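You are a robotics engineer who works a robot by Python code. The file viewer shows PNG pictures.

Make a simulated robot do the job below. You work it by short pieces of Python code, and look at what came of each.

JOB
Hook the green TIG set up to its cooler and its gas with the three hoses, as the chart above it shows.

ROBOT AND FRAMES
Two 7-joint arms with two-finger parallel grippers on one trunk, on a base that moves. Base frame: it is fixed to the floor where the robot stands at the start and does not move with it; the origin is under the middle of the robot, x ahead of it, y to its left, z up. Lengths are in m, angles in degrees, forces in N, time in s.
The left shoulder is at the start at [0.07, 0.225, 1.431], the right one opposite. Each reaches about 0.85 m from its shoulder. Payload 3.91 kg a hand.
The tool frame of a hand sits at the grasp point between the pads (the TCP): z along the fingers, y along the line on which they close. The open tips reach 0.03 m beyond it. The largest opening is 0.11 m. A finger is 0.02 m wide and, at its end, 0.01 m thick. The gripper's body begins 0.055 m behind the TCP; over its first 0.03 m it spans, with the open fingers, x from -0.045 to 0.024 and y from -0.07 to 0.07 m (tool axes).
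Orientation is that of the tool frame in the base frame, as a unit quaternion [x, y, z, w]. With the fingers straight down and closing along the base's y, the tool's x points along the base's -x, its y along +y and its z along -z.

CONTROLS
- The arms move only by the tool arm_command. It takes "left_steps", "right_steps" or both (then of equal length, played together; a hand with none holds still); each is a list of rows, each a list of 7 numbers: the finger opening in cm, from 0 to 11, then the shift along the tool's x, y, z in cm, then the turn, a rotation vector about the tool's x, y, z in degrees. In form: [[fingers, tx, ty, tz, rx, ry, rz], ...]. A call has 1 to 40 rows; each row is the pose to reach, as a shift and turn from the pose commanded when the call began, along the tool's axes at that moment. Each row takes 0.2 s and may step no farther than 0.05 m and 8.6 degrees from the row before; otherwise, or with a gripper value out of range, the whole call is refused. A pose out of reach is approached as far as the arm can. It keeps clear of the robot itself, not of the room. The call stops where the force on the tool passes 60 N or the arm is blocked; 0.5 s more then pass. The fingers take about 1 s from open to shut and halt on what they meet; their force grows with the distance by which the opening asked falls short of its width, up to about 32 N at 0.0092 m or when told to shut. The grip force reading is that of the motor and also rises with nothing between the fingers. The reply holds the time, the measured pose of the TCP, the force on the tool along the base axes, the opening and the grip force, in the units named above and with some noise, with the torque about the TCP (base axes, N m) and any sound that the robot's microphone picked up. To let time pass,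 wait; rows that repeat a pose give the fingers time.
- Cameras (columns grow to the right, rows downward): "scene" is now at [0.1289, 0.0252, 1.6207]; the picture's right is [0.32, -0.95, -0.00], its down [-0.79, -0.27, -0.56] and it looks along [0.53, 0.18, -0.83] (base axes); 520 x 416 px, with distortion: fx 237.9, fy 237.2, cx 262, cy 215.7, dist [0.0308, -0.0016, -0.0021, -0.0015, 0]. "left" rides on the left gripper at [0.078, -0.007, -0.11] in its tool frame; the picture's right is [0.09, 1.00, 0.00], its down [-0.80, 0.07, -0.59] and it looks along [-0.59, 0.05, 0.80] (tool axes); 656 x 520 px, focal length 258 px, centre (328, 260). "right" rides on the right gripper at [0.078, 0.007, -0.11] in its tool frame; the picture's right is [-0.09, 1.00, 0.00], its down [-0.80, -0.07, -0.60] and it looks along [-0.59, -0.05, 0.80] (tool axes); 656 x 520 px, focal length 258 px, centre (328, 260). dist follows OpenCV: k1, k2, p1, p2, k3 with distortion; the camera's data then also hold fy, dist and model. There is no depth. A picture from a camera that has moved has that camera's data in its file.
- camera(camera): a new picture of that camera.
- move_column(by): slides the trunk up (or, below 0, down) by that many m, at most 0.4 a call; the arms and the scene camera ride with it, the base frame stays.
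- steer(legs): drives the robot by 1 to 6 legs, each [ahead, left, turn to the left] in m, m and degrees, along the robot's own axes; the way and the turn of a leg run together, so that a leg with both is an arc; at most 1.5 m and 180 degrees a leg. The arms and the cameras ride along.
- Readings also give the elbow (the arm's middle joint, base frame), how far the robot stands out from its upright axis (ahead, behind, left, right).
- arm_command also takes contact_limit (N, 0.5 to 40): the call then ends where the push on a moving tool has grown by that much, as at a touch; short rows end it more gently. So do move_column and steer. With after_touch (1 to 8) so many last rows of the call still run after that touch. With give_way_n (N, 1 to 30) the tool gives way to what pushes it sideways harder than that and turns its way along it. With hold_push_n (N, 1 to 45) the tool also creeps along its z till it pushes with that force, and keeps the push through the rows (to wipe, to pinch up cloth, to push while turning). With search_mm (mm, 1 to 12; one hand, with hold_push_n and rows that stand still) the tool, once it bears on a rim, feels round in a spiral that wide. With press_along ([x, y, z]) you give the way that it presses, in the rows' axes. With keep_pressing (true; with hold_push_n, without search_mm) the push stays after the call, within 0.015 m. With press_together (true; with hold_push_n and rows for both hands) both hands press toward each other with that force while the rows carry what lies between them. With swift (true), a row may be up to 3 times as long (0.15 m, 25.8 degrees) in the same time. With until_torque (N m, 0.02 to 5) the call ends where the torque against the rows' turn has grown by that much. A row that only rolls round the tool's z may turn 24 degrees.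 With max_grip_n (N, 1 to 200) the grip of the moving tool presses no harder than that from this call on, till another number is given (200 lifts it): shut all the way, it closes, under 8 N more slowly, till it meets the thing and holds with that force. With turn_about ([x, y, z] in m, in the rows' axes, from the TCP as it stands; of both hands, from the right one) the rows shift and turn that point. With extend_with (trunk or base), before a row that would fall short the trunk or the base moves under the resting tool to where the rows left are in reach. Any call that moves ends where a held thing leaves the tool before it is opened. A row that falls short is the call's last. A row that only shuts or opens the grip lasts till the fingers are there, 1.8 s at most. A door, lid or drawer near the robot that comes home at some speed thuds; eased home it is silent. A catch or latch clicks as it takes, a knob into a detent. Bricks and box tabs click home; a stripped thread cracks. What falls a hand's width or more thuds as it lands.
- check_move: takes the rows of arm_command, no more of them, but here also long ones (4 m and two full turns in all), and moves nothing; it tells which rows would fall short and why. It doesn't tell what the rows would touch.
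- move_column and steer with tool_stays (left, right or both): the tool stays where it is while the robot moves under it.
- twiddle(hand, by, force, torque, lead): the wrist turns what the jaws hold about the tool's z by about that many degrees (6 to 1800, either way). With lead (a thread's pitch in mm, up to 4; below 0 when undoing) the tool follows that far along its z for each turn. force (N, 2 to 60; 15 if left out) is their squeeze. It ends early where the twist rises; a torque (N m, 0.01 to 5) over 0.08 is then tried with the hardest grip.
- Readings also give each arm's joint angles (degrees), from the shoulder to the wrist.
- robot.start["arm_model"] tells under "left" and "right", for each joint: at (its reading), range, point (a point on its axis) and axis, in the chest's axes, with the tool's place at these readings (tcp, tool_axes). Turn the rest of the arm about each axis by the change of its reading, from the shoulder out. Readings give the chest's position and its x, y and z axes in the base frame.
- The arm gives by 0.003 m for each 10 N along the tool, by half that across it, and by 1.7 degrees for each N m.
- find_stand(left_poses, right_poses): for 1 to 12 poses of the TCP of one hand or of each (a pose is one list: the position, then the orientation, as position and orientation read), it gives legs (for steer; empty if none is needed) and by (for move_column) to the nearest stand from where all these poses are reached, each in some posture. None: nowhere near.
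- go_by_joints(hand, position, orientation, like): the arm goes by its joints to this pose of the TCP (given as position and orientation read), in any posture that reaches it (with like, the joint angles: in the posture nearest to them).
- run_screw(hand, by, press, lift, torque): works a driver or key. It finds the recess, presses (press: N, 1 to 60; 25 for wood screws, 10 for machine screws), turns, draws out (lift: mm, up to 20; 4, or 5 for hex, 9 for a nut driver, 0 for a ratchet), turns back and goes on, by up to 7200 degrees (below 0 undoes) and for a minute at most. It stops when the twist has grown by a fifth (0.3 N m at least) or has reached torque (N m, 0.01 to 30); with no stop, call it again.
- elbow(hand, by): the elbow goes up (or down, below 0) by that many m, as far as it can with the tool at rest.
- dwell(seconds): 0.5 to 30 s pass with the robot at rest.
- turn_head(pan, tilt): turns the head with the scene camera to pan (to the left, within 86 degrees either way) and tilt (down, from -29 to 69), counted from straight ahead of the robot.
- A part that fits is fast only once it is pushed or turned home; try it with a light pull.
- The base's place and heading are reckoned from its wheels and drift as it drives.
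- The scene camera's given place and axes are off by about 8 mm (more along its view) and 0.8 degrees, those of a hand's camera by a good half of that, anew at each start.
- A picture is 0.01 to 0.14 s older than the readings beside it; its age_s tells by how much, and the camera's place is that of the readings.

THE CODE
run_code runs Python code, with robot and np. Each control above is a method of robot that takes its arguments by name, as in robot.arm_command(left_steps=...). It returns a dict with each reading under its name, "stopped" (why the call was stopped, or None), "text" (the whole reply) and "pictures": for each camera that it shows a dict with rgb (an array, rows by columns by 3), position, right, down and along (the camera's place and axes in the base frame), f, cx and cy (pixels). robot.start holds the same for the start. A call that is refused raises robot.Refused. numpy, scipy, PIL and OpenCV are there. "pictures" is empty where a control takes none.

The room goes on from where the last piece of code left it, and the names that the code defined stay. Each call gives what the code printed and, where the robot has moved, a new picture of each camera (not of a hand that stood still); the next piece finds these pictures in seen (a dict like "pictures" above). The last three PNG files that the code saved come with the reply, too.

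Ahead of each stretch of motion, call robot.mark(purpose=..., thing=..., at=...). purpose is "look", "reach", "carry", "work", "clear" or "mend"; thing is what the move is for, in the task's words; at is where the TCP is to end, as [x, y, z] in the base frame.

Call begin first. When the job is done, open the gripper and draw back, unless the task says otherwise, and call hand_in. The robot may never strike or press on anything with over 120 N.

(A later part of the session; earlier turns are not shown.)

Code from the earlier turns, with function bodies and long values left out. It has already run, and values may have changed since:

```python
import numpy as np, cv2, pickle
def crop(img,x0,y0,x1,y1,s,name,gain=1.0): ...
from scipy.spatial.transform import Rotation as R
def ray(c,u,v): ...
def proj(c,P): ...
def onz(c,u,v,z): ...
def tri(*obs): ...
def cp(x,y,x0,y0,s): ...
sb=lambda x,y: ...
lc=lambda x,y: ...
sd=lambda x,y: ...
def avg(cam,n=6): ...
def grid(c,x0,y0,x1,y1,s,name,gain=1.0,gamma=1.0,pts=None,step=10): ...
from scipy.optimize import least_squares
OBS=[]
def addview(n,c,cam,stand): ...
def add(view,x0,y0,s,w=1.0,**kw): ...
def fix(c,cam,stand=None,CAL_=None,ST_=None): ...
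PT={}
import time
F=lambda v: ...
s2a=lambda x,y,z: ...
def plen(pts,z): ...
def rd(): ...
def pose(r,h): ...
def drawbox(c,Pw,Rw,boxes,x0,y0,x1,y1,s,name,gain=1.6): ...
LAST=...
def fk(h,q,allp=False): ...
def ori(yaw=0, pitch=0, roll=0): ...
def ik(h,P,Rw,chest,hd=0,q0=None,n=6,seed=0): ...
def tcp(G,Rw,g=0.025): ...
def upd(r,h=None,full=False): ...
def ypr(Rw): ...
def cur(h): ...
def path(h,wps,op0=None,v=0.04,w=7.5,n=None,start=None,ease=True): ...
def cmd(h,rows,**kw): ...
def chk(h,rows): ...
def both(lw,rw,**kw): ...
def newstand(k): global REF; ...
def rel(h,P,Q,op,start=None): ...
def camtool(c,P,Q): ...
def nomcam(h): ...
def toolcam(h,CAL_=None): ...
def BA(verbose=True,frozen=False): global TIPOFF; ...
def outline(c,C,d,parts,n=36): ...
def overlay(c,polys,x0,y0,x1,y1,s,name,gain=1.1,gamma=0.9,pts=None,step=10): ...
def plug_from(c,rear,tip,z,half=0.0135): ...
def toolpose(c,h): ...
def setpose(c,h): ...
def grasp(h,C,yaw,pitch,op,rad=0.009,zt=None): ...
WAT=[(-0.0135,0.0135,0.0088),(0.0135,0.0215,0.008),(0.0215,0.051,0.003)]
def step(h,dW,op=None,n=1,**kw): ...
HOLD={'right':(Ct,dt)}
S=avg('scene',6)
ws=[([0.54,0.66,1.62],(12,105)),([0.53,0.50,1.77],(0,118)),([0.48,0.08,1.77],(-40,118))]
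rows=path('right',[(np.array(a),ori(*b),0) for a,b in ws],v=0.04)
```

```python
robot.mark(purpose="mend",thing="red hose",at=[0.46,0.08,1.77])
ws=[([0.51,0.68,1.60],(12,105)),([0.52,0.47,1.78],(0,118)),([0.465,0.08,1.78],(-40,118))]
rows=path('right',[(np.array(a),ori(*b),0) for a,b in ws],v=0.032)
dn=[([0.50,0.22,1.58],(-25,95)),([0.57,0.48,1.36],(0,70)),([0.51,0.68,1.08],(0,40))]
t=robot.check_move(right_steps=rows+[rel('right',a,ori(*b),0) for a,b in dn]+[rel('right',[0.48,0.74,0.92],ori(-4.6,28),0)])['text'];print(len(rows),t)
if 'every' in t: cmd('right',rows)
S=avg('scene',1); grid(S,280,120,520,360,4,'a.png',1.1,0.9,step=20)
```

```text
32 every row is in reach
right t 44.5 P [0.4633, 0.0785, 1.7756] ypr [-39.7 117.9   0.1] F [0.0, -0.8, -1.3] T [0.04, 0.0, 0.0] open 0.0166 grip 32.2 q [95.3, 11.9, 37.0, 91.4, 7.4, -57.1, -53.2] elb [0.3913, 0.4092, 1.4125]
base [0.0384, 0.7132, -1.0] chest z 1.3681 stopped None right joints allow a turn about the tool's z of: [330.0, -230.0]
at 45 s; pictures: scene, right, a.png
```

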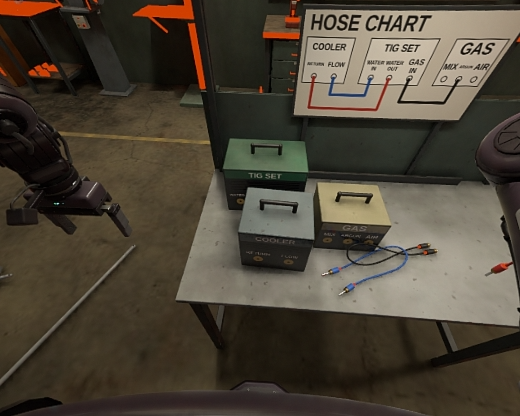

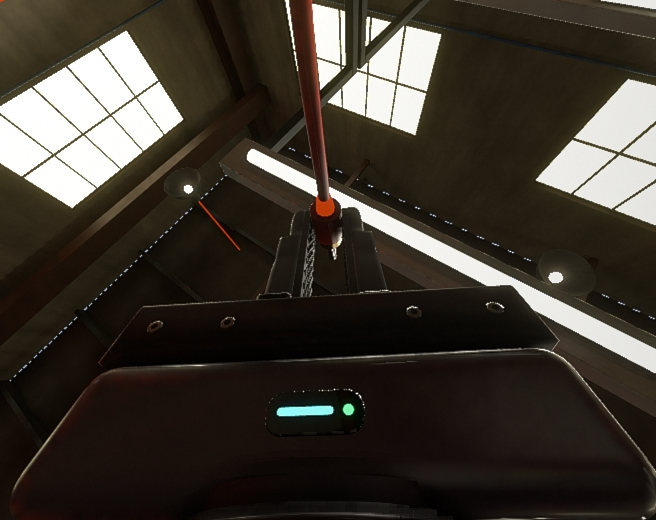

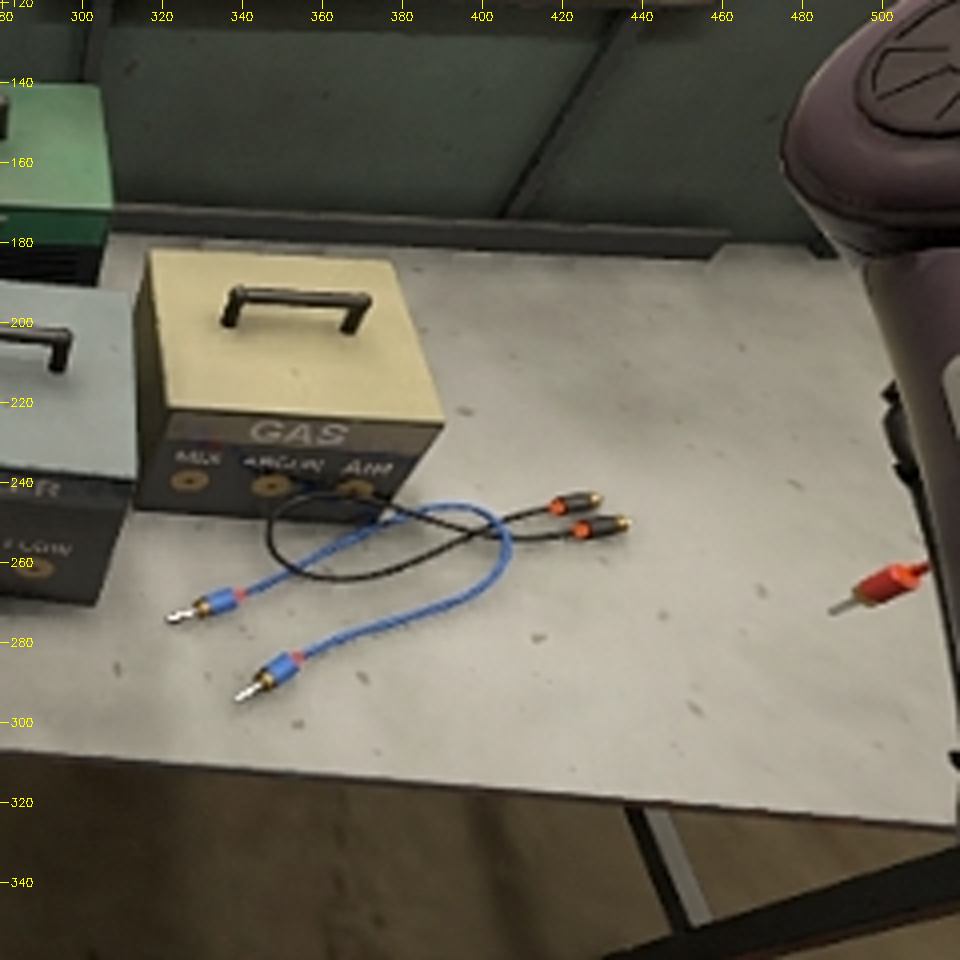

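```python
for i in range(5):
    S=robot.camera(camera='scene')['pictures']['scene']; im=S['rgb'][230:320,440:520].astype(int)
    m=(im[...,0]>150)&(im[...,0]>2*im[...,1]); yy,xx=np.nonzero(m); print(xx.mean()+440,yy.mean()+230,m.sum()); time.sleep(0.25)
S4=avg('scene',6); c=fix(S4,'scene')
for z in(0.88,0.92,0.96,1.0): print(z,onz(c,487,272.5,z))
grid(S4,215,130,400,305,6,'a.png',1.2,0.8,pts=proj(c,np.array([PT[k] for k in('tTFR','tTBR','cTFL','cTFR','cBFL','cBFR','cTBR','ret','flow','mix','argon','gTFR','gTBR','gTBL','hL','hR','s1','s2','s3','tBFL')])))
```

```text
511.1578947368421 281.92105263157896 38
code38:4: RuntimeWarning: Mean of empty slice.
  m=(im[...,0]>150)&(im[...,0]>2*im[...,1]); yy,xx=np.nonzero(m); print(xx.mean()+440,yy.mean()+230,m.sum()); time.sleep(0.25)
numpy/_core/_methods.py:144: RuntimeWarning: invalid value encountered in scalar divide
  ret = ret.dtype.type(ret / rcount)
nan nan 0
nan nan 0
505.85 266.65 20
502.62068965517244 276.6896551724138 29
0.88 [0.5345 0.0046 0.88  ]
0.92 [0.5133 0.0453 0.92  ]
0.96 [0.4922 0.0859 0.96  ]
1.0 [0.471  0.1266 1.    ]
at 49 s; pictures: a.png
```

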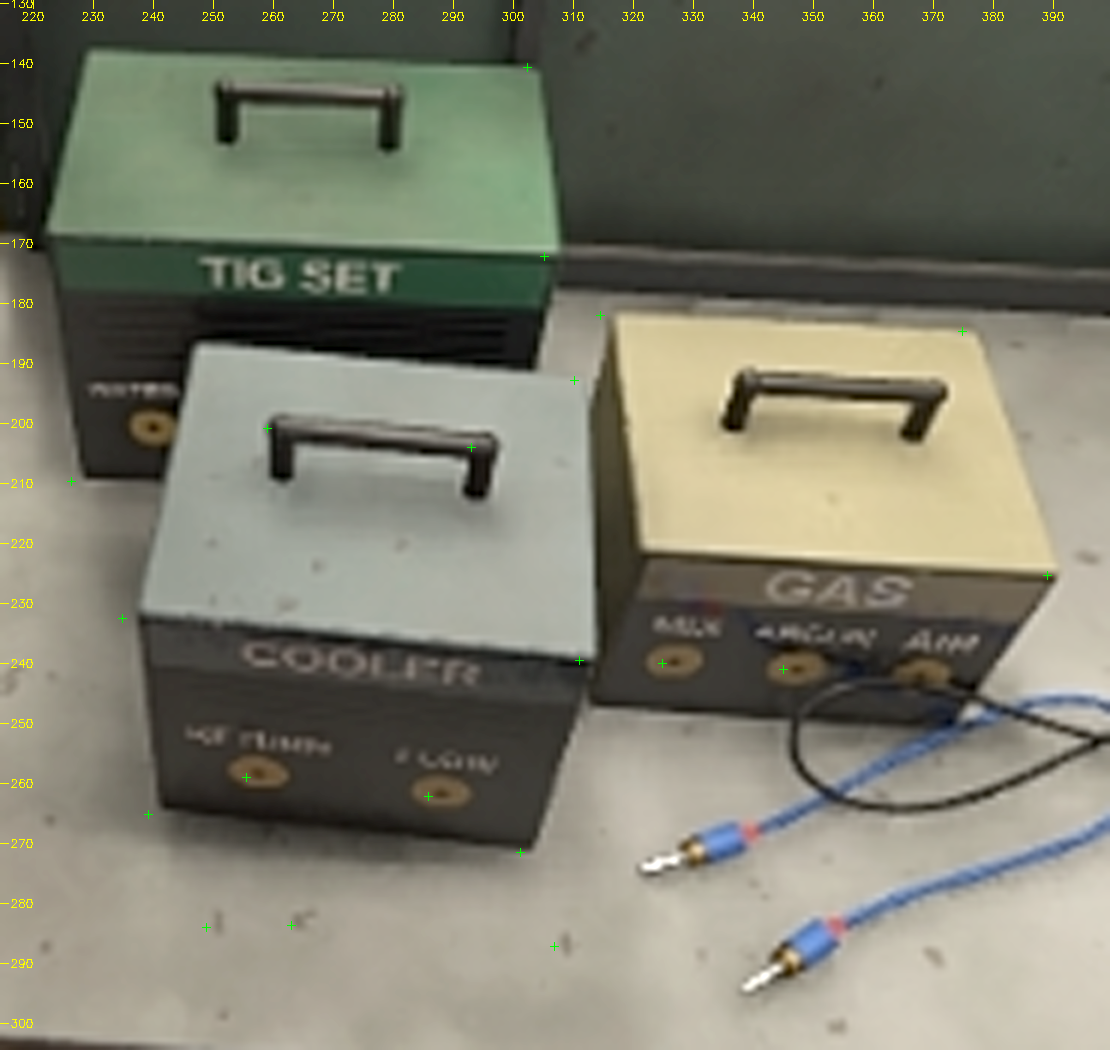

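```python
newstand(3)
addview('S4',S4,'scene',3)
add('S4',215,130,6,tTFL=(45,233),tTFR=(560,253),tTBR=(540,68),cTFL=(137,613),cTFR=(598,657),cTBR=(592,378),cBFL=(160,806),cBFR=(535,851),ret=(258,773),flow=(440,793),mix=(673,661),argon=(795,668),gTFR=(1058,572),gTBR=(975,328),gTBL=(612,313),gTFL=(641,551),hL=(282,426),hR=(484,445),s1=(565,944),s2=(303,921),s3=(218,923),s4=(935,957),tBFL=(85,478),ghL=(734,425),ghR=(914,434),thR=(388,146))
BA()
for n in('ret','flow','argon','cTFL','cTFR','cBFL','cBFR','cTBR','tTFL','tTFR','tBFL','hL','hR'): print(n,PT[n])
def onplane(c,u,v,P,n):
    o,d=ray(c,u,v); return o+d*((P-o)@n)/(d@n)
def facen(a,b):
    e=np.array(a)-np.array(b); n=np.array([e[1],-e[0],0]); n/=np.linalg.norm(n); return n*np.sign(n[0])
nC=facen((PT['cTFL']+PT['cBFL'])/2,(PT['cTFR']+PT['cBFR'])/2); nT=facen(PT['tTFL'],PT['tTFR']); nG=facen(PT['gTFL']+PT['gBFL'],PT['gTFR']+PT['gBFR'])
print([np.degrees(np.arctan2(n[1],n[0])) for n in(nC,nT,nG)])
print('left TIG socket',onplane(F('S4'),*cp(152,427,215,130,6),PT['tBFL'],nT))
```

```text
S0 rms 0.44 [('TFL', [-1.9, -1.0]), ('TFR', [-1.4, -0.6])] dv [0.3 0.1 0. ] [-0.04  0.01  0.02]
L0 rms 0.25 [] dv [ 0.2 -0.5  0.3] [ 0.05  0.01 -0.05]
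R0 rms 0.20 [] dv [ 0.1  0.4 -0.2] [-0.05 -0.04  0.27]
S2 rms 0.25 [] dv [-0.  -0.2 -0.3] [0.   0.06 0.08]
L2 rms 0.32 [] dv [ 0.1 -0.4  0.1] [ 0.04 -0.05  0.06]
R2 rms 0.30 [] dv [-0.1  1.1 -0.8] [ 0.02 -0.05 -0.12]
S3 rms 0.31 [('gTFL', [-0.3, 1.5])] dv [-0.2  0.1  0. ] [ 0.02  0.03 -0.08]
L3 rms 0.35 [('b1', [-0.1, -1.7])] dv [-0.4  0.5  0. ] [-0.02  0.03  0.03]
R3 rms 0.25 [] dv [-0.  -0.1  0.5] [-0.06  0.   -0.05]
R4 rms 0.19 [] dv [-0.2 -0.6 -0.4] [ 0.07 -0.01 -0.02]
S4 rms 3.93 [('s4', [-8.5, -27.0])] dv [-0.1  0.   0.1] [ 0.02 -0.07 -0.  ]
tips right [[0.7, 0.4], [0.6, -0.2], [-0.4, -0.4], [-0.2, -0.9], [-0.4, -0.1], [-0.4, 0.8], [0.4, -0.1]]
tips left [[0.2, 0.0], [-0.5, 1.2], [0.1, -0.4], [0.2, -0.1]]
scene [  3.7   3.7 -11.1] [0.13 0.9  0.15]
left [-1.5 -1.   9.1] [ 0.3  -0.09  0.12]
right [ 1.6  3.2 -1.4] [-0.   -0.46 -0.14]
tipoff [-0.5653  1.3351 -0.7725] table 0.8190087953803216
stand 0 [-6.2 -8.8] -0.54
stand 1 [-1.  -2.6] -0.2
stand 2 [ 1.1 -3.7] -0.26
ret [0.5626 0.7264 0.8792]
flow [0.5534 0.6267 0.8795]
argon [0.6411 0.4162 0.8796]
cTFL [0.5695 0.7843 1.0173]
cTFR [0.5503 0.5683 1.0172]
cBFL [0.5692 0.784  0.8224]
cBFR [0.5503 0.5691 0.8215]
cTBR [0.7312 0.5501 1.0237]
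tTFL [0.8325 0.8608 1.0323]
tTFR [0.8175 0.5609 1.038 ]
tBFL [0.8256 0.8576 0.8223]
hL [0.6561 0.7174 1.0591]
hR [0.6495 0.617  1.0561]
[np.float64(-5.0485971487216785), np.float64(-2.8644562123243626), np.float64(-2.9970722527815252)]
left TIG socket [0.823  0.8056 0.8786]
at 49 s; pictures: none, as the robot has not moved
```

```python
OBS[:]=[o for o in OBS if not(o[0]=='S4' and o[1]=='s4')]
BA(verbose=False)
TIPL=0.0505
def hold_pose(h,tipW,Q,L=None):
    Ct,dt=HOLD[h]; return np.array(tipW)-Q.apply(Ct+(L or TIPL)*dt)
Qi=ori(-5.0,28.1); Ppre=hold_pose('right',PT['ret']-0.03*nC,Qi); print(Ppre)
robot.mark(purpose="carry",thing="red hose",at=hold_pose('right',PT['ret']+0.029*nC,Qi).tolist())
dn=[([0.47,0.10,1.68],(-37,112)),([0.50,0.23,1.57],(-25,95)),([0.57,0.48,1.36],(0,70)),([0.505,0.67,1.08],(0,40))]
rows=path('right',[(np.array(a),ori(*b),0) for a,b in dn]+[(Ppre+[-0.005,0,0.04],Qi,0),(Ppre,Qi,0)],v=0.036)
t=robot.check_move(right_steps=rows)['text'];print(len(rows),t)
if 'every' in t: cmd('right',rows)
S=avg('scene',3); grid(S,200,180,520,380,4,'a.png',1.1,0.9,step=20)
```

```text
[0.4718 0.7339 0.9058]
33 every row is in reach
right t 57.1 P [0.4814, 0.735, 0.9096] ypr [-4.9 28.3  0.1] F [0.5, -0.4, 0.3] T [-0.01, 0.0, 0.02] open 0.0166 grip 32.3 q [18.0, 11.8, -67.7, 92.5, 29.2, -78.0, 43.4] elb [0.2008, 0.44, 1.0901]
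base [0.0384, 0.7132, -1.0] chest z 1.3714 stopped None right joints allow a turn about the tool's z of: [100.0, -360.0]
at 57 s; pictures: scene, right, a.png
```

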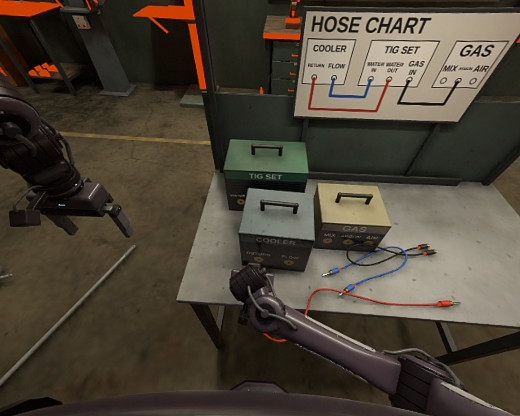

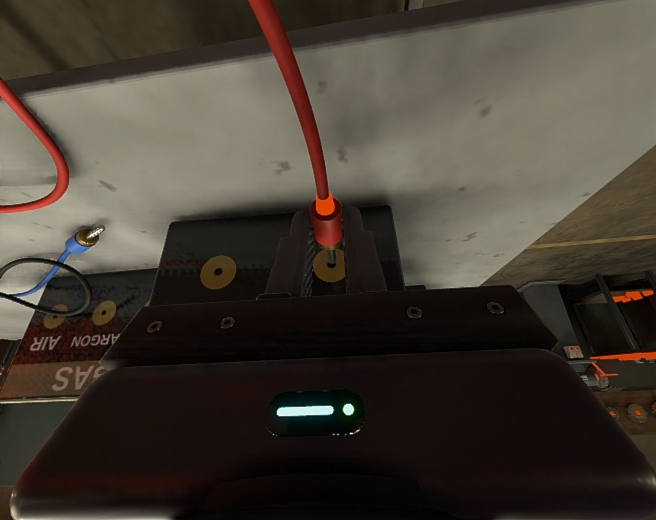

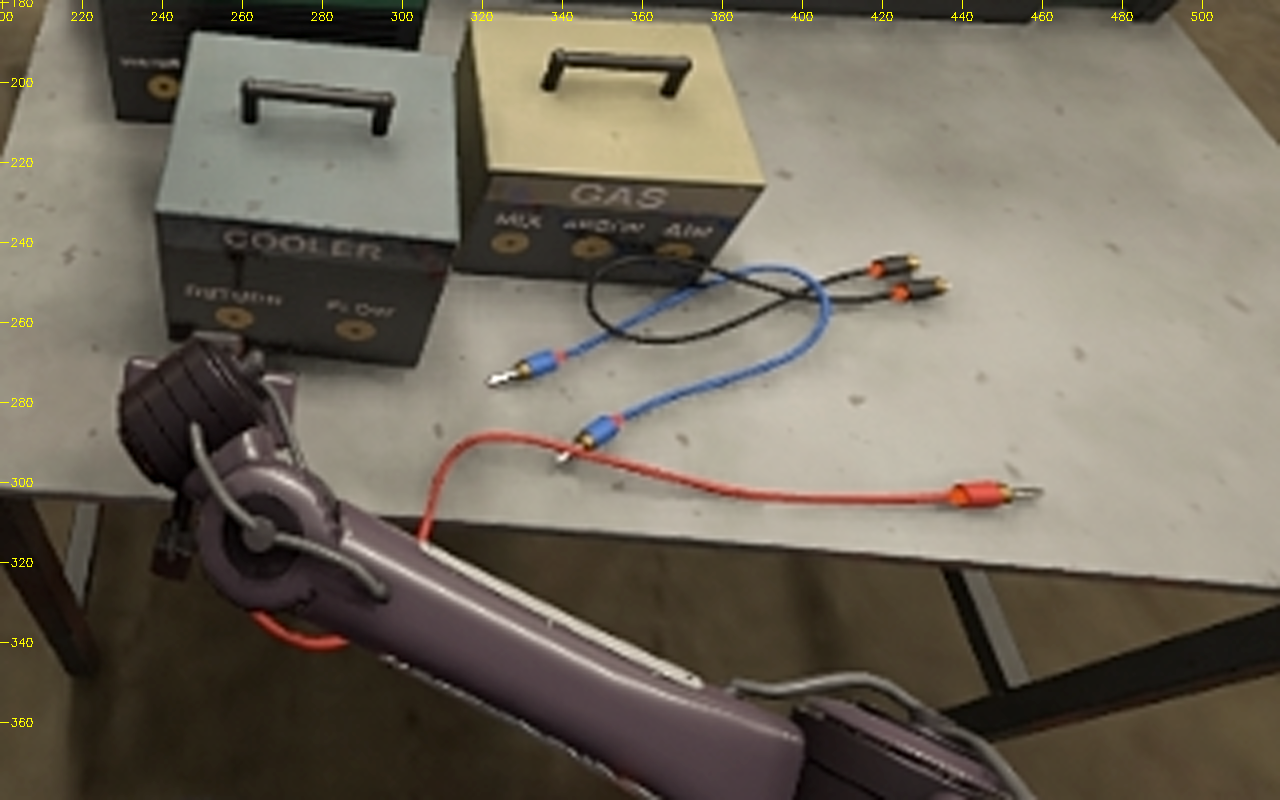

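```python
R7=avg('right',8);c=fix(R7,'right');P0,Q0=toolpose(R7,'right');print(P0,ypr(Q0))
Ct,dt=HOLD['right']
def ring(c,P,n,r_):
    e1=np.cross(n,[0,0,1.]);e1/=np.linalg.norm(e1);a=np.linspace(0,2*np.pi,40);return proj(c,P+r_*(np.outer(np.cos(a),e1)+np.outer(np.sin(a),[0,0,1.])))
polys=outline(toolcam('right'),Ct,dt,WAT)+[ring(c,PT[k],nC,r_) for k in('ret','flow') for r_ in(0.0035,0.017)]
overlay(R7,polys,190,185,370,305,7,'a.png',1.8,0.7)
grid(R7,300,230,360,295,16,'b.png',2.0,0.7,step=5)
```

```text
[0.4814 0.7345 0.9102] [-5.104  28.2858 -0.0262]
at 57 s; pictures: a.png, b.png
```

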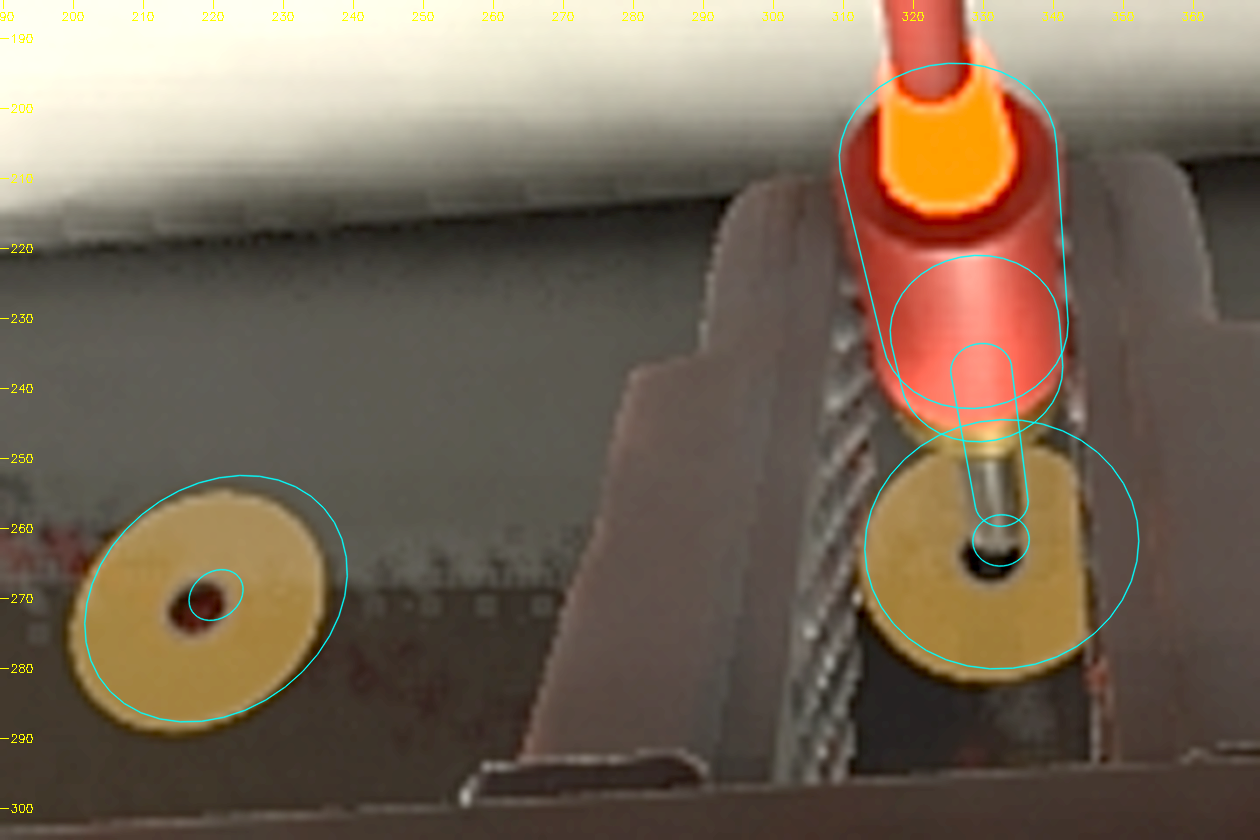

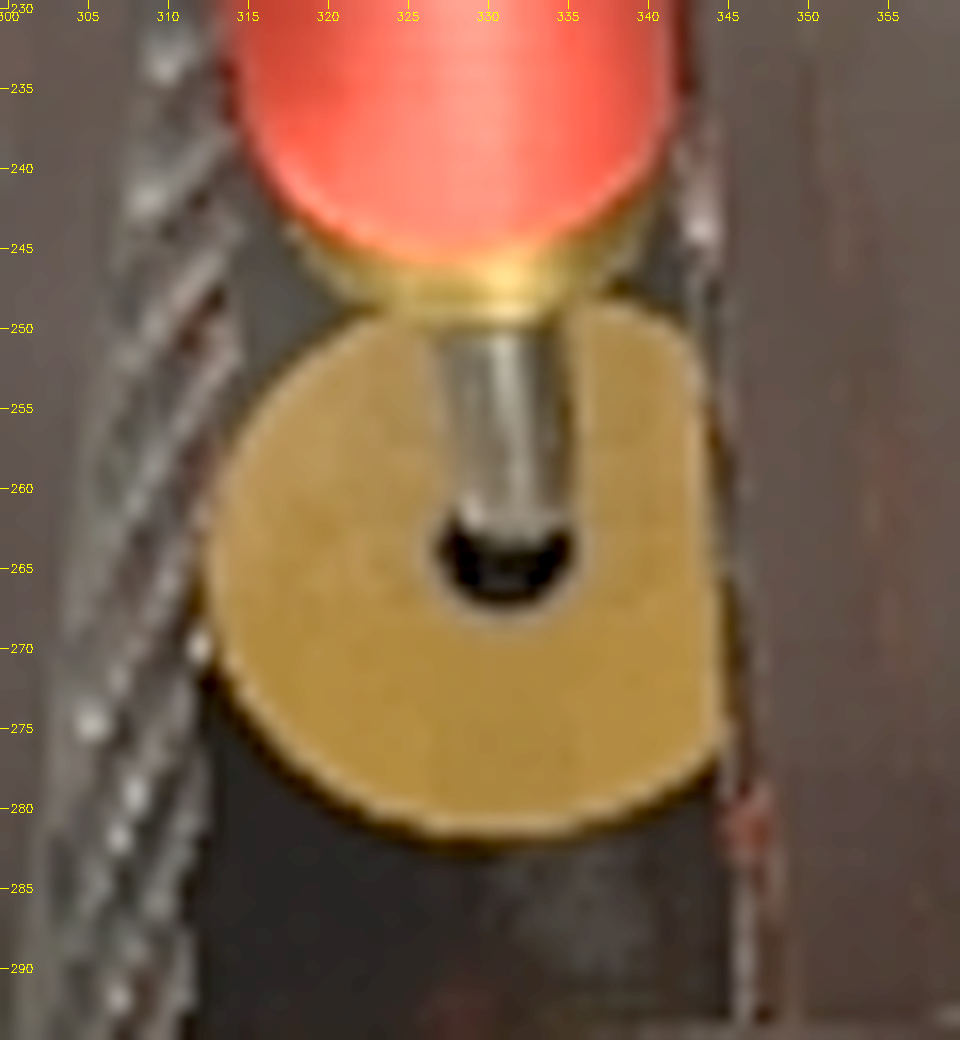

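```python
addview('R7',R7,'right',3)
add('R7',0,0,1,w=2,ret=(331.0,263.6),flow=(217.6,271.4))
BA(verbose=False);print(PT['ret'],PT['flow'],np.linalg.norm(PT['ret']-PT['flow']))
def refit(h,tip_uv,L=None):
    Ct,dt=HOLD[h]; L=L or TIPL
    def mk(x):
        Q=R.from_rotvec([0,x[0],0])*R.from_rotvec([0,0,x[1]]); return Ct,Q.apply(dt)
    so=least_squares(lambda x:proj(toolcam(h),mk(x)[0]+L*mk(x)[1])-np.array(tip_uv),[0,0])
    HOLD[h]=mk(so.x); d=HOLD[h][1]; print('turned',np.degrees(so.x),'grip pitch',np.degrees(np.arctan2(d[2],-d[0])))
    return np.degrees(np.arctan2(d[2],-d[0]))
pit=refit('right',(331.6,259.6))
Ct,dt=HOLD['right'];c=F('R7')
tip=P0+Q0.apply(Ct+TIPL*dt); hole=onplane(c,331.0,263.6,PT['ret'],nC)
print('tip',tip,'hole',hole,'diff',hole-tip,'gap',(hole-tip)@nC)
polys=outline(toolcam('right'),Ct,dt,WAT)+[ring(c,PT[k],nC,r_) for k in('ret','flow') for r_ in(0.0035,0.017)]
overlay(R7,polys,190,185,370,305,7,'a.png',1.8,0.7)
```

```text
[0.5622 0.725  0.8804] [0.5528 0.625  0.8807] 0.10041991145130175
turned [-3.6048  1.0067] grip pitch 24.523785380815173
tip [0.5425 0.7282 0.8869] hole [0.5622 0.7248 0.8811] diff [ 0.0197 -0.0034 -0.0057] gap 0.019896940388504567
at 57 s; pictures: a.png
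```

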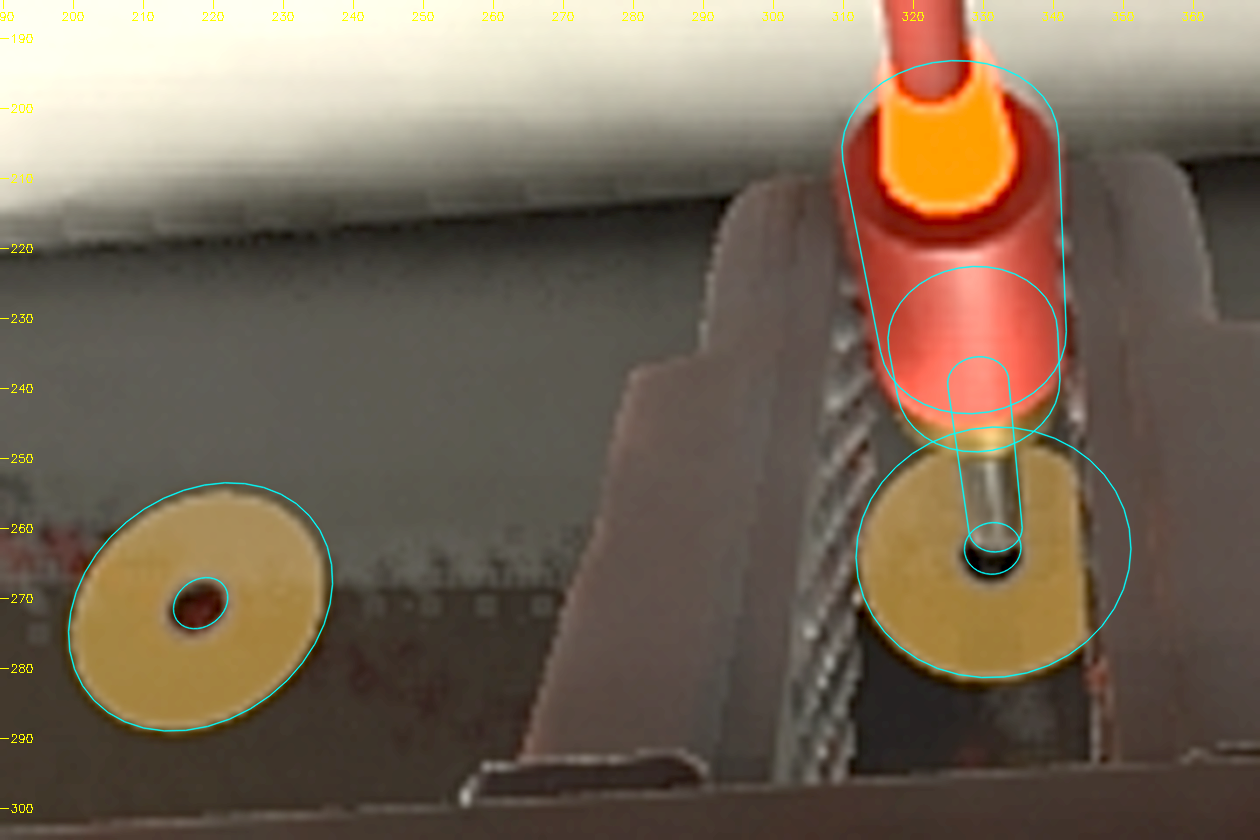

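```python
setpose(R7,'right')
Qi=ori(-5.2,25.2)
cmd('right',path('right',[(hold_pose('right',hole-0.005*nC,Qi),Qi,0)],n=2))
def look(h,hole,n,name='a.png',parts=None,gain=1.8,L=None):
    I=avg(h,8); c=fix(I,h); P0,Q0=setpose(I,h); Ct,dt=HOLD[h]; L=L or TIPL
    tip=P0+Q0.apply(Ct+L*dt); print('P',P0,np.round(ypr(Q0),1),'tip',tip,'hole-tip',hole-tip,'hole px',proj(c,hole),'tip px',proj(toolcam(h),Ct+L*dt))
    grid(I,300,225,360,290,14,name,gain,0.7,step=5,pts=np.array([proj(c,hole),proj(toolcam(h),Ct+L*dt)]))
    return I
R8=look('right',hole,nC)
```

```text
right t 57.9 P [0.4969, 0.7322, 0.9049] ypr [-5.5 25.1  0.4] F [0.4, 0.5, -0.4] T [0.0, -0.02, -0.05] open 0.0166 grip 31.9 q [15.6, 8.4, -60.1, 89.7, 24.7, -77.9, 40.7] elb [0.1952, 0.4591, 1.086]
base [0.0384, 0.7132, -1.0] chest z 1.3714 stopped None right joints allow a turn about the tool's z of: [80.0, -360.0]
P [0.4961 0.7327 0.9045] [-5.5 25.2  0.3] tip [0.5559 0.7263 0.8779] hole-tip [ 0.0063 -0.0015  0.0033] hole px [331.2194 267.1073] tip px [331.6 259.6]
at 58 s; pictures: scene, right, a.png
```

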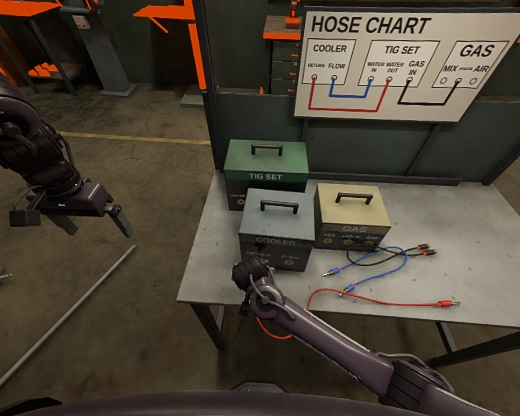

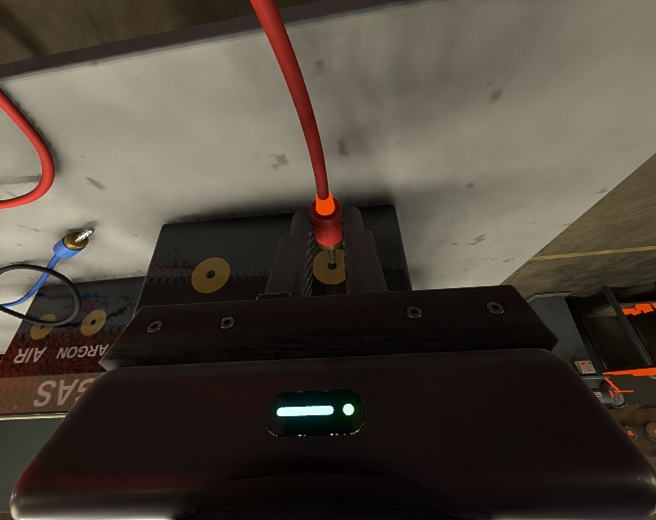

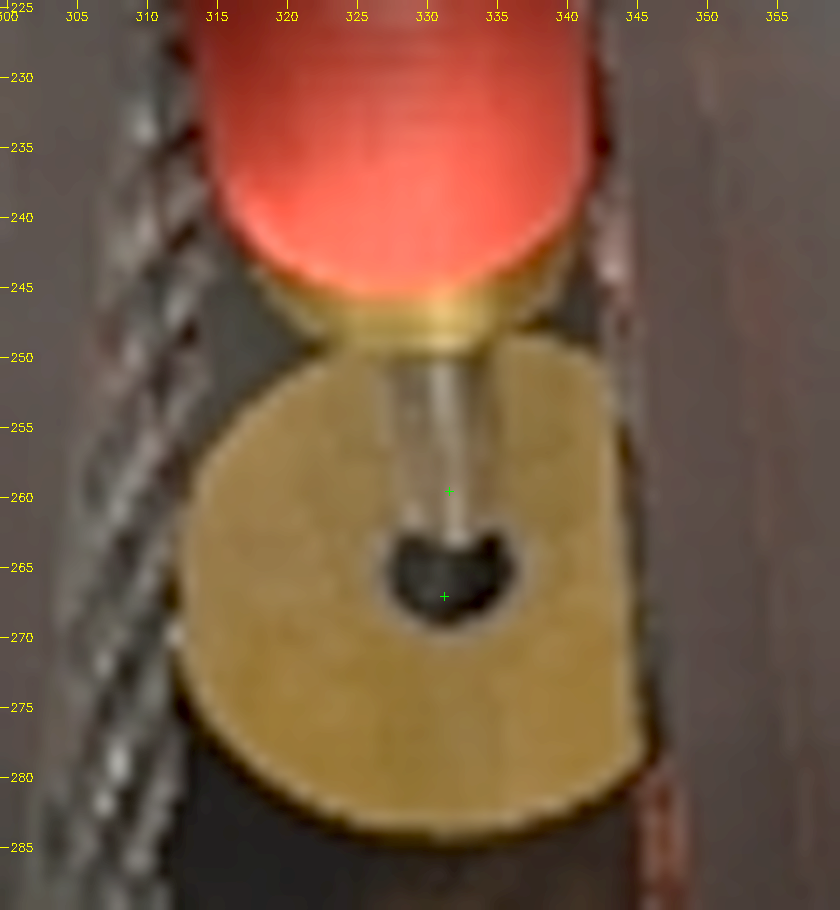

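```python
def insert(h,I,hole_uv,plane,n,depth=0.036,lim=10,L=None):
    c=fix(I,h);P0,Q0=toolpose(I,h);Ct,dt=HOLD[h]
    tip=P0+Q0.apply(Ct+(L or TIPL)*dt); hole=onplane(c,*hole_uv,plane,n); e=hole-tip; gap=e@n; lat=e-gap*n
    print('gap %.4f lat'%gap,lat)
    ds=[gap*0.4,gap-0.0005]+list(gap+np.arange(0.004,depth+1e-6,0.004))
    rows=[[0]+(Q0.inv().apply(lat+n*s)*100).tolist()+[0,0,0] for s in ds]
    r=cmd(h,rows,contact_limit=lim)
    print('depth %.4f'%((np.array(r[h+'_position'])-P0)@n-gap))
    return P0+lat+gap*n
robot.mark(purpose="work",thing="red hose into RETURN",at=hold_pose('right',hole+0.029*nC,Qi).tolist())
Pface=insert('right',R8,(331.7,265.1),hole,nC)
R9=look('right',hole,nC)
```

```text
gap 0.0064 lat [-0.     -0.0005  0.0015]
right t 60.5 P [0.5242, 0.7313, 0.9056] ypr [-5.4 24.9 -0.2] F [-1.8, -1.6, 0.3] T [-0.05, -0.04, -0.07] open 0.0166 grip 31.8 q [16.9, 5.3, -55.4, 85.0, 21.6, -76.9, 38.6] elb [0.2022, 0.4705, 1.0877]
base [0.0385, 0.7131, -1.0] chest z 1.3726 stopped stopped in row 11 (right hand): the force on the tool changed by as much as was asked; the commanded pose now lies on the row's line, as far along as the tool got right joints allow a turn about the tool's z of: [70.0, -360.0] stopped in row 11 (right hand): the force on the tool changed by as much as was asked; the commanded pose now lies on the row's line, as far along as the tool got
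depth 0.0217
P [0.524  0.7303 0.9058] [-5.5 24.9 -0.3] tip [0.5836 0.7236 0.8789] hole-tip [-0.0214  0.0011  0.0022] hole px [328.1757 247.9919] tip px [331.6 259.6]
at 60 s; pictures: scene, right, a.png
```

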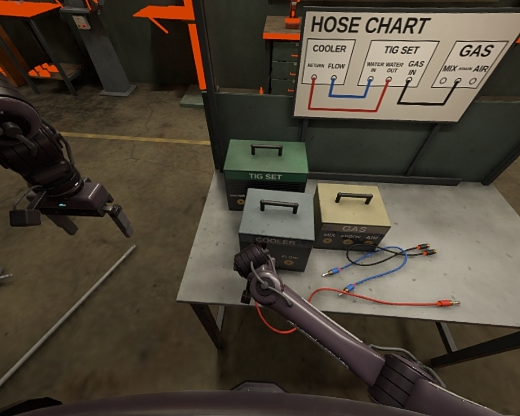

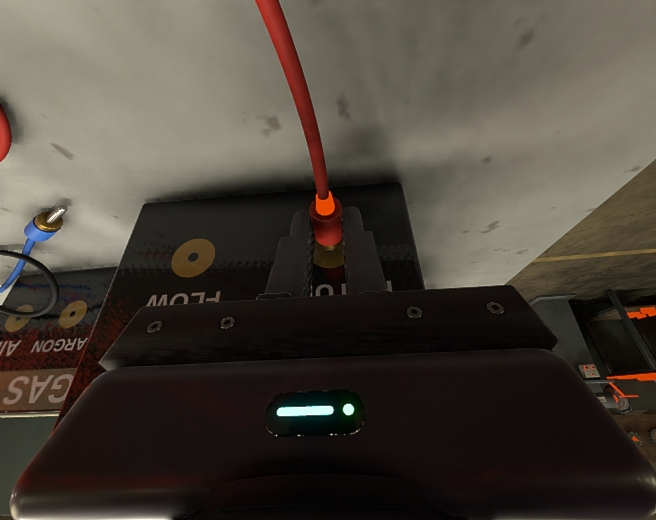

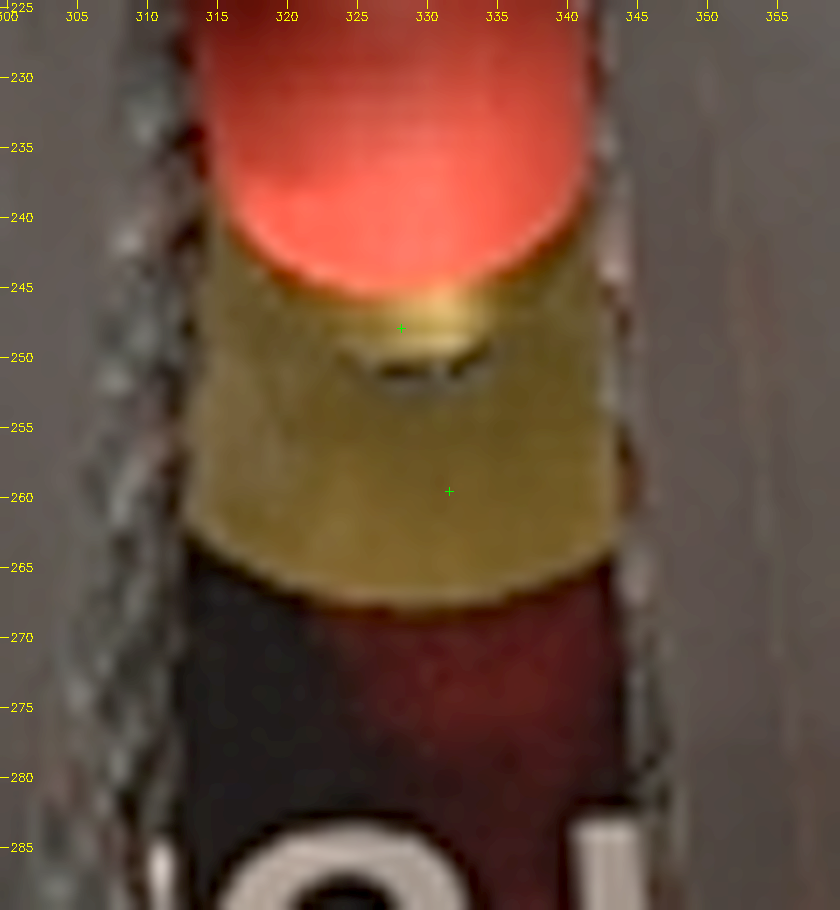

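```python
def depth(h,Pface,n): return (np.array(LAST[h+'_position'])-Pface)@n
r=step('right',nC*0.018,n=12,contact_limit=22)
print('depth',depth('right',Pface,nC))
R10=avg('right',6);c=fix(R10,'right')
grid(R10,130,170,430,310,4,'a.png',1.6,0.7,step=20,pts=proj(c,np.array([PT[k] for k in('flow','cBFR','cBFL','s1','s2','s3')])))
```

```text
right t 63.1 P [0.5335, 0.7295, 0.9072] ypr [-5.1 24.5  0.1] F [-18.5, 2.8, 0.5] T [-0.02, 0.31, 0.03] open 0.0166 grip 31.7 q [17.0, 3.7, -52.4, 82.9, 19.5, -76.1, 37.5] elb [0.2062, 0.4803, 1.0856]
base [0.0383, 0.7132, -1.0] chest z 1.3714 stopped None right joints allow a turn about the tool's z of: [60.0, -360.0] heard: snap
depth 0.031080106033520117
at 63 s; pictures: scene, right, a.png
```

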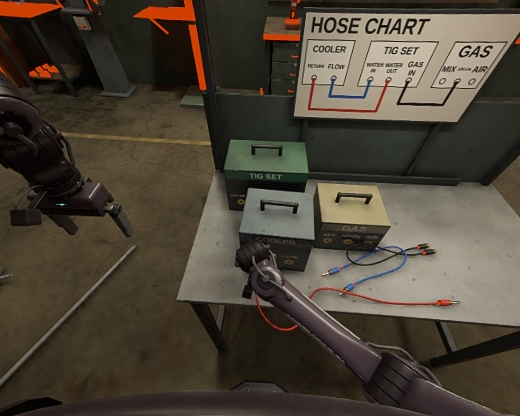

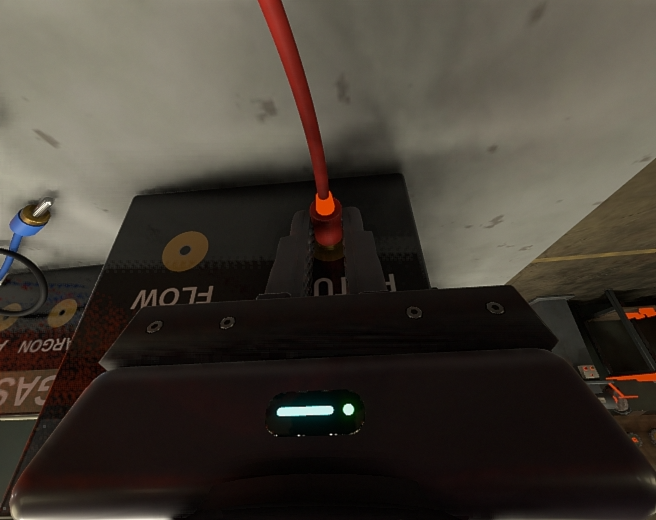

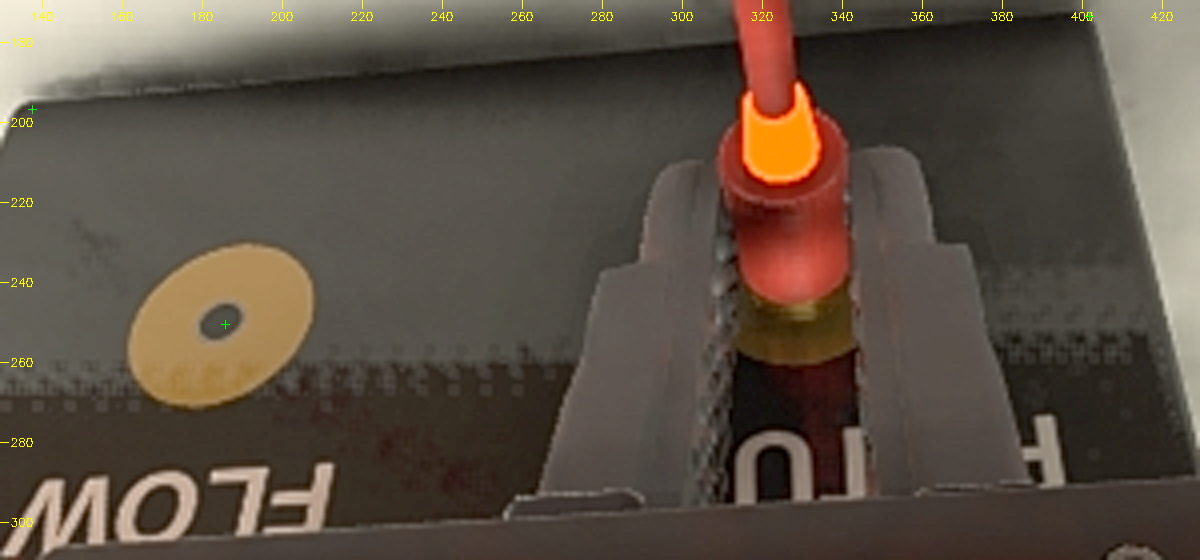

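```python
r=step('right',-nC*0.0112,n=4)
print('depth',depth('right',Pface,nC))
```

```text
right t 64.1 P [0.5332, 0.7295, 0.9068] ypr [-5.4 25.   0.4] F [4.5, 1.0, -2.6] T [0.0, -0.04, 0.07] open 0.0166 grip 32.4 q [16.7, 4.7, -53.5, 84.3, 20.6, -75.7, 37.9] elb [0.2058, 0.4753, 1.0873]
base [0.0387, 0.7132, -1.0] chest z 1.3707 stopped None right joints allow a turn about the tool's z of: [70.0, -360.0]
depth 0.030781269908724748
at 64 s; pictures: scene, left
```

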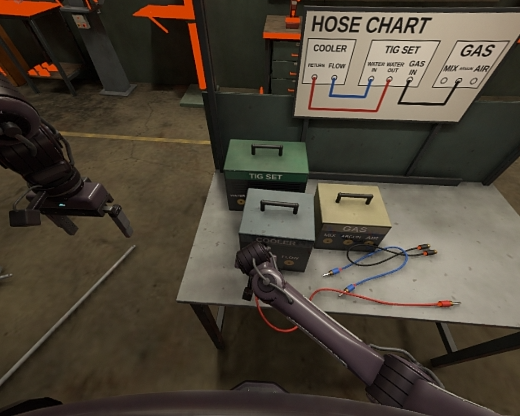

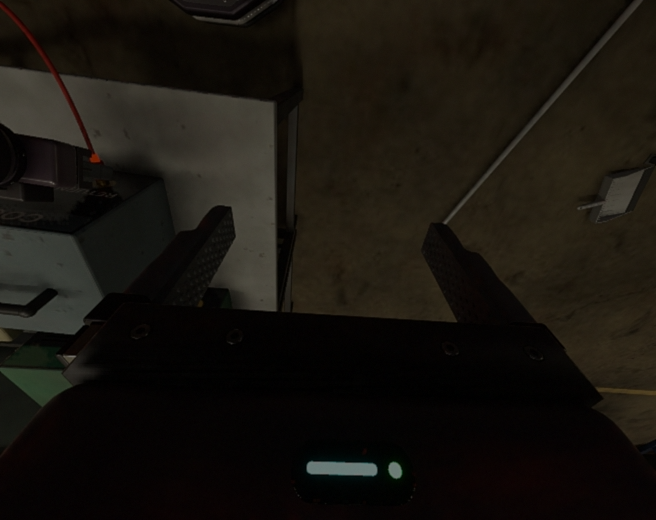

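```python
def release(h,op=3.6,relax=None):
    P0,Q0=cur(h); t=(Q0.inv().apply(relax)*100).tolist() if relax is not None else [0,0,0]
    return [[op]+t+[0,0,0]]*2
P0,Q0=cur('right')
ready=np.array([0.53,0.33,1.10])
robot.mark(purpose="clear",thing="red hose",at=ready.tolist())
rows=release('right',relax=nC*0.002)+path('right',[(P0+Q0.apply([0.005,0,-0.07]),Q0,3.6),(np.array([0.47,0.60,1.05]),ori(-8,18),3.6),(ready,ori(-15,12),3.6)],op0=3.6)
t=robot.check_move(right_steps=rows)['text'];print(len(rows),t)
if 'every' in t:
    cmd('right',rows)
    S5=avg('scene',4);c=fix(S5,'scene')
    grid(S5,200,180,520,380,4,'a.png',1.1,0.9,step=20)
```

```text
16 right hand would fall short: row 11, 12, 13, 14, 15, 16 (row 11: the arm would meet the robot's body; short by 0.029 m and 1.0 degrees; another posture of the arm reaches the last pose; with extend_with the robot looks for a place from which the rows are in reach)
at 64 s; pictures: scene
```

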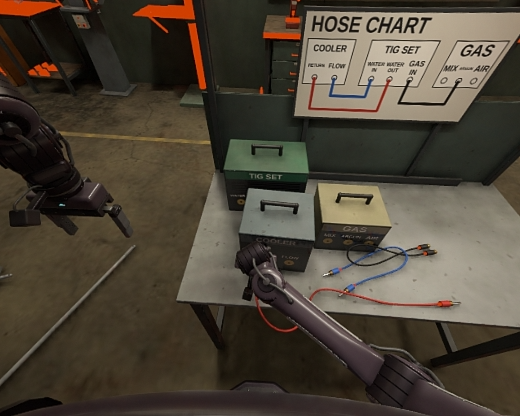

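```python
def tryp(h,cands,pre=[],op0=None,go=True,after=[],**kw):
    for i,w in enumerate(cands):
        rows=pre+path(h,w,op0=op0,**kw)
        t=robot.check_move(**{h+'_steps':rows+[rel(h,*a) for a in after]})['text'];print(i,len(rows),t[:230])
        if 'every' in t:
            if go: cmd(h,rows)
            return i
a0=(P0+Q0.apply([0.005,0,-0.07]),Q0,3.6)
ready=np.array([0.57,0.30,1.10])
robot.mark(purpose="clear",thing="red hose",at=ready.tolist())
i=tryp('right',[[a0,(np.array([0.50,0.62,1.07]),ori(-3,28),3.6),(np.array([0.56,0.46,1.10]),ori(-5,28),3.6),(ready,ori(-12,22),3.6)],
  [a0,(np.array([0.51,0.64,1.08]),ori(0,35),3.6),(np.array([0.58,0.48,1.11]),ori(0,35),3.6),(ready,ori(-5,30),3.6)]],pre=release('right',relax=nC*0.002),op0=3.6)
if i is not None:
    S5=avg('scene',4);c=fix(S5,'scene')
    grid(S5,200,180,520,380,4,'a.png',1.1,0.9,step=20)
```

```text
0 17 right hand would fall short: row 13, 14, 15, 16, 17 (row 13: the arm would meet the robot's body; short by 0.026 m and 1.0 degrees; another posture of the arm reaches the last pose; with extend_with the robot looks for a place fro
1 18 every row is in reach
right t 68.3 P [0.5671, 0.3013, 1.1019] ypr [-5.1 30.1 -0.5] F [-0.2, 0.2, 0.3] T [-0.03, 0.02, 0.0] open 0.0355 grip 0.1 q [17.5, -3.0, 27.3, 109.3, 10.8, -95.6, -34.7] elb [0.2091, 0.4903, 1.0905]
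base [0.0384, 0.7132, -1.0] chest z 1.3714 stopped None right joints allow a turn about the tool's z of: [20.0, -190.0]
at 68 s; pictures: scene, right, a.png
```

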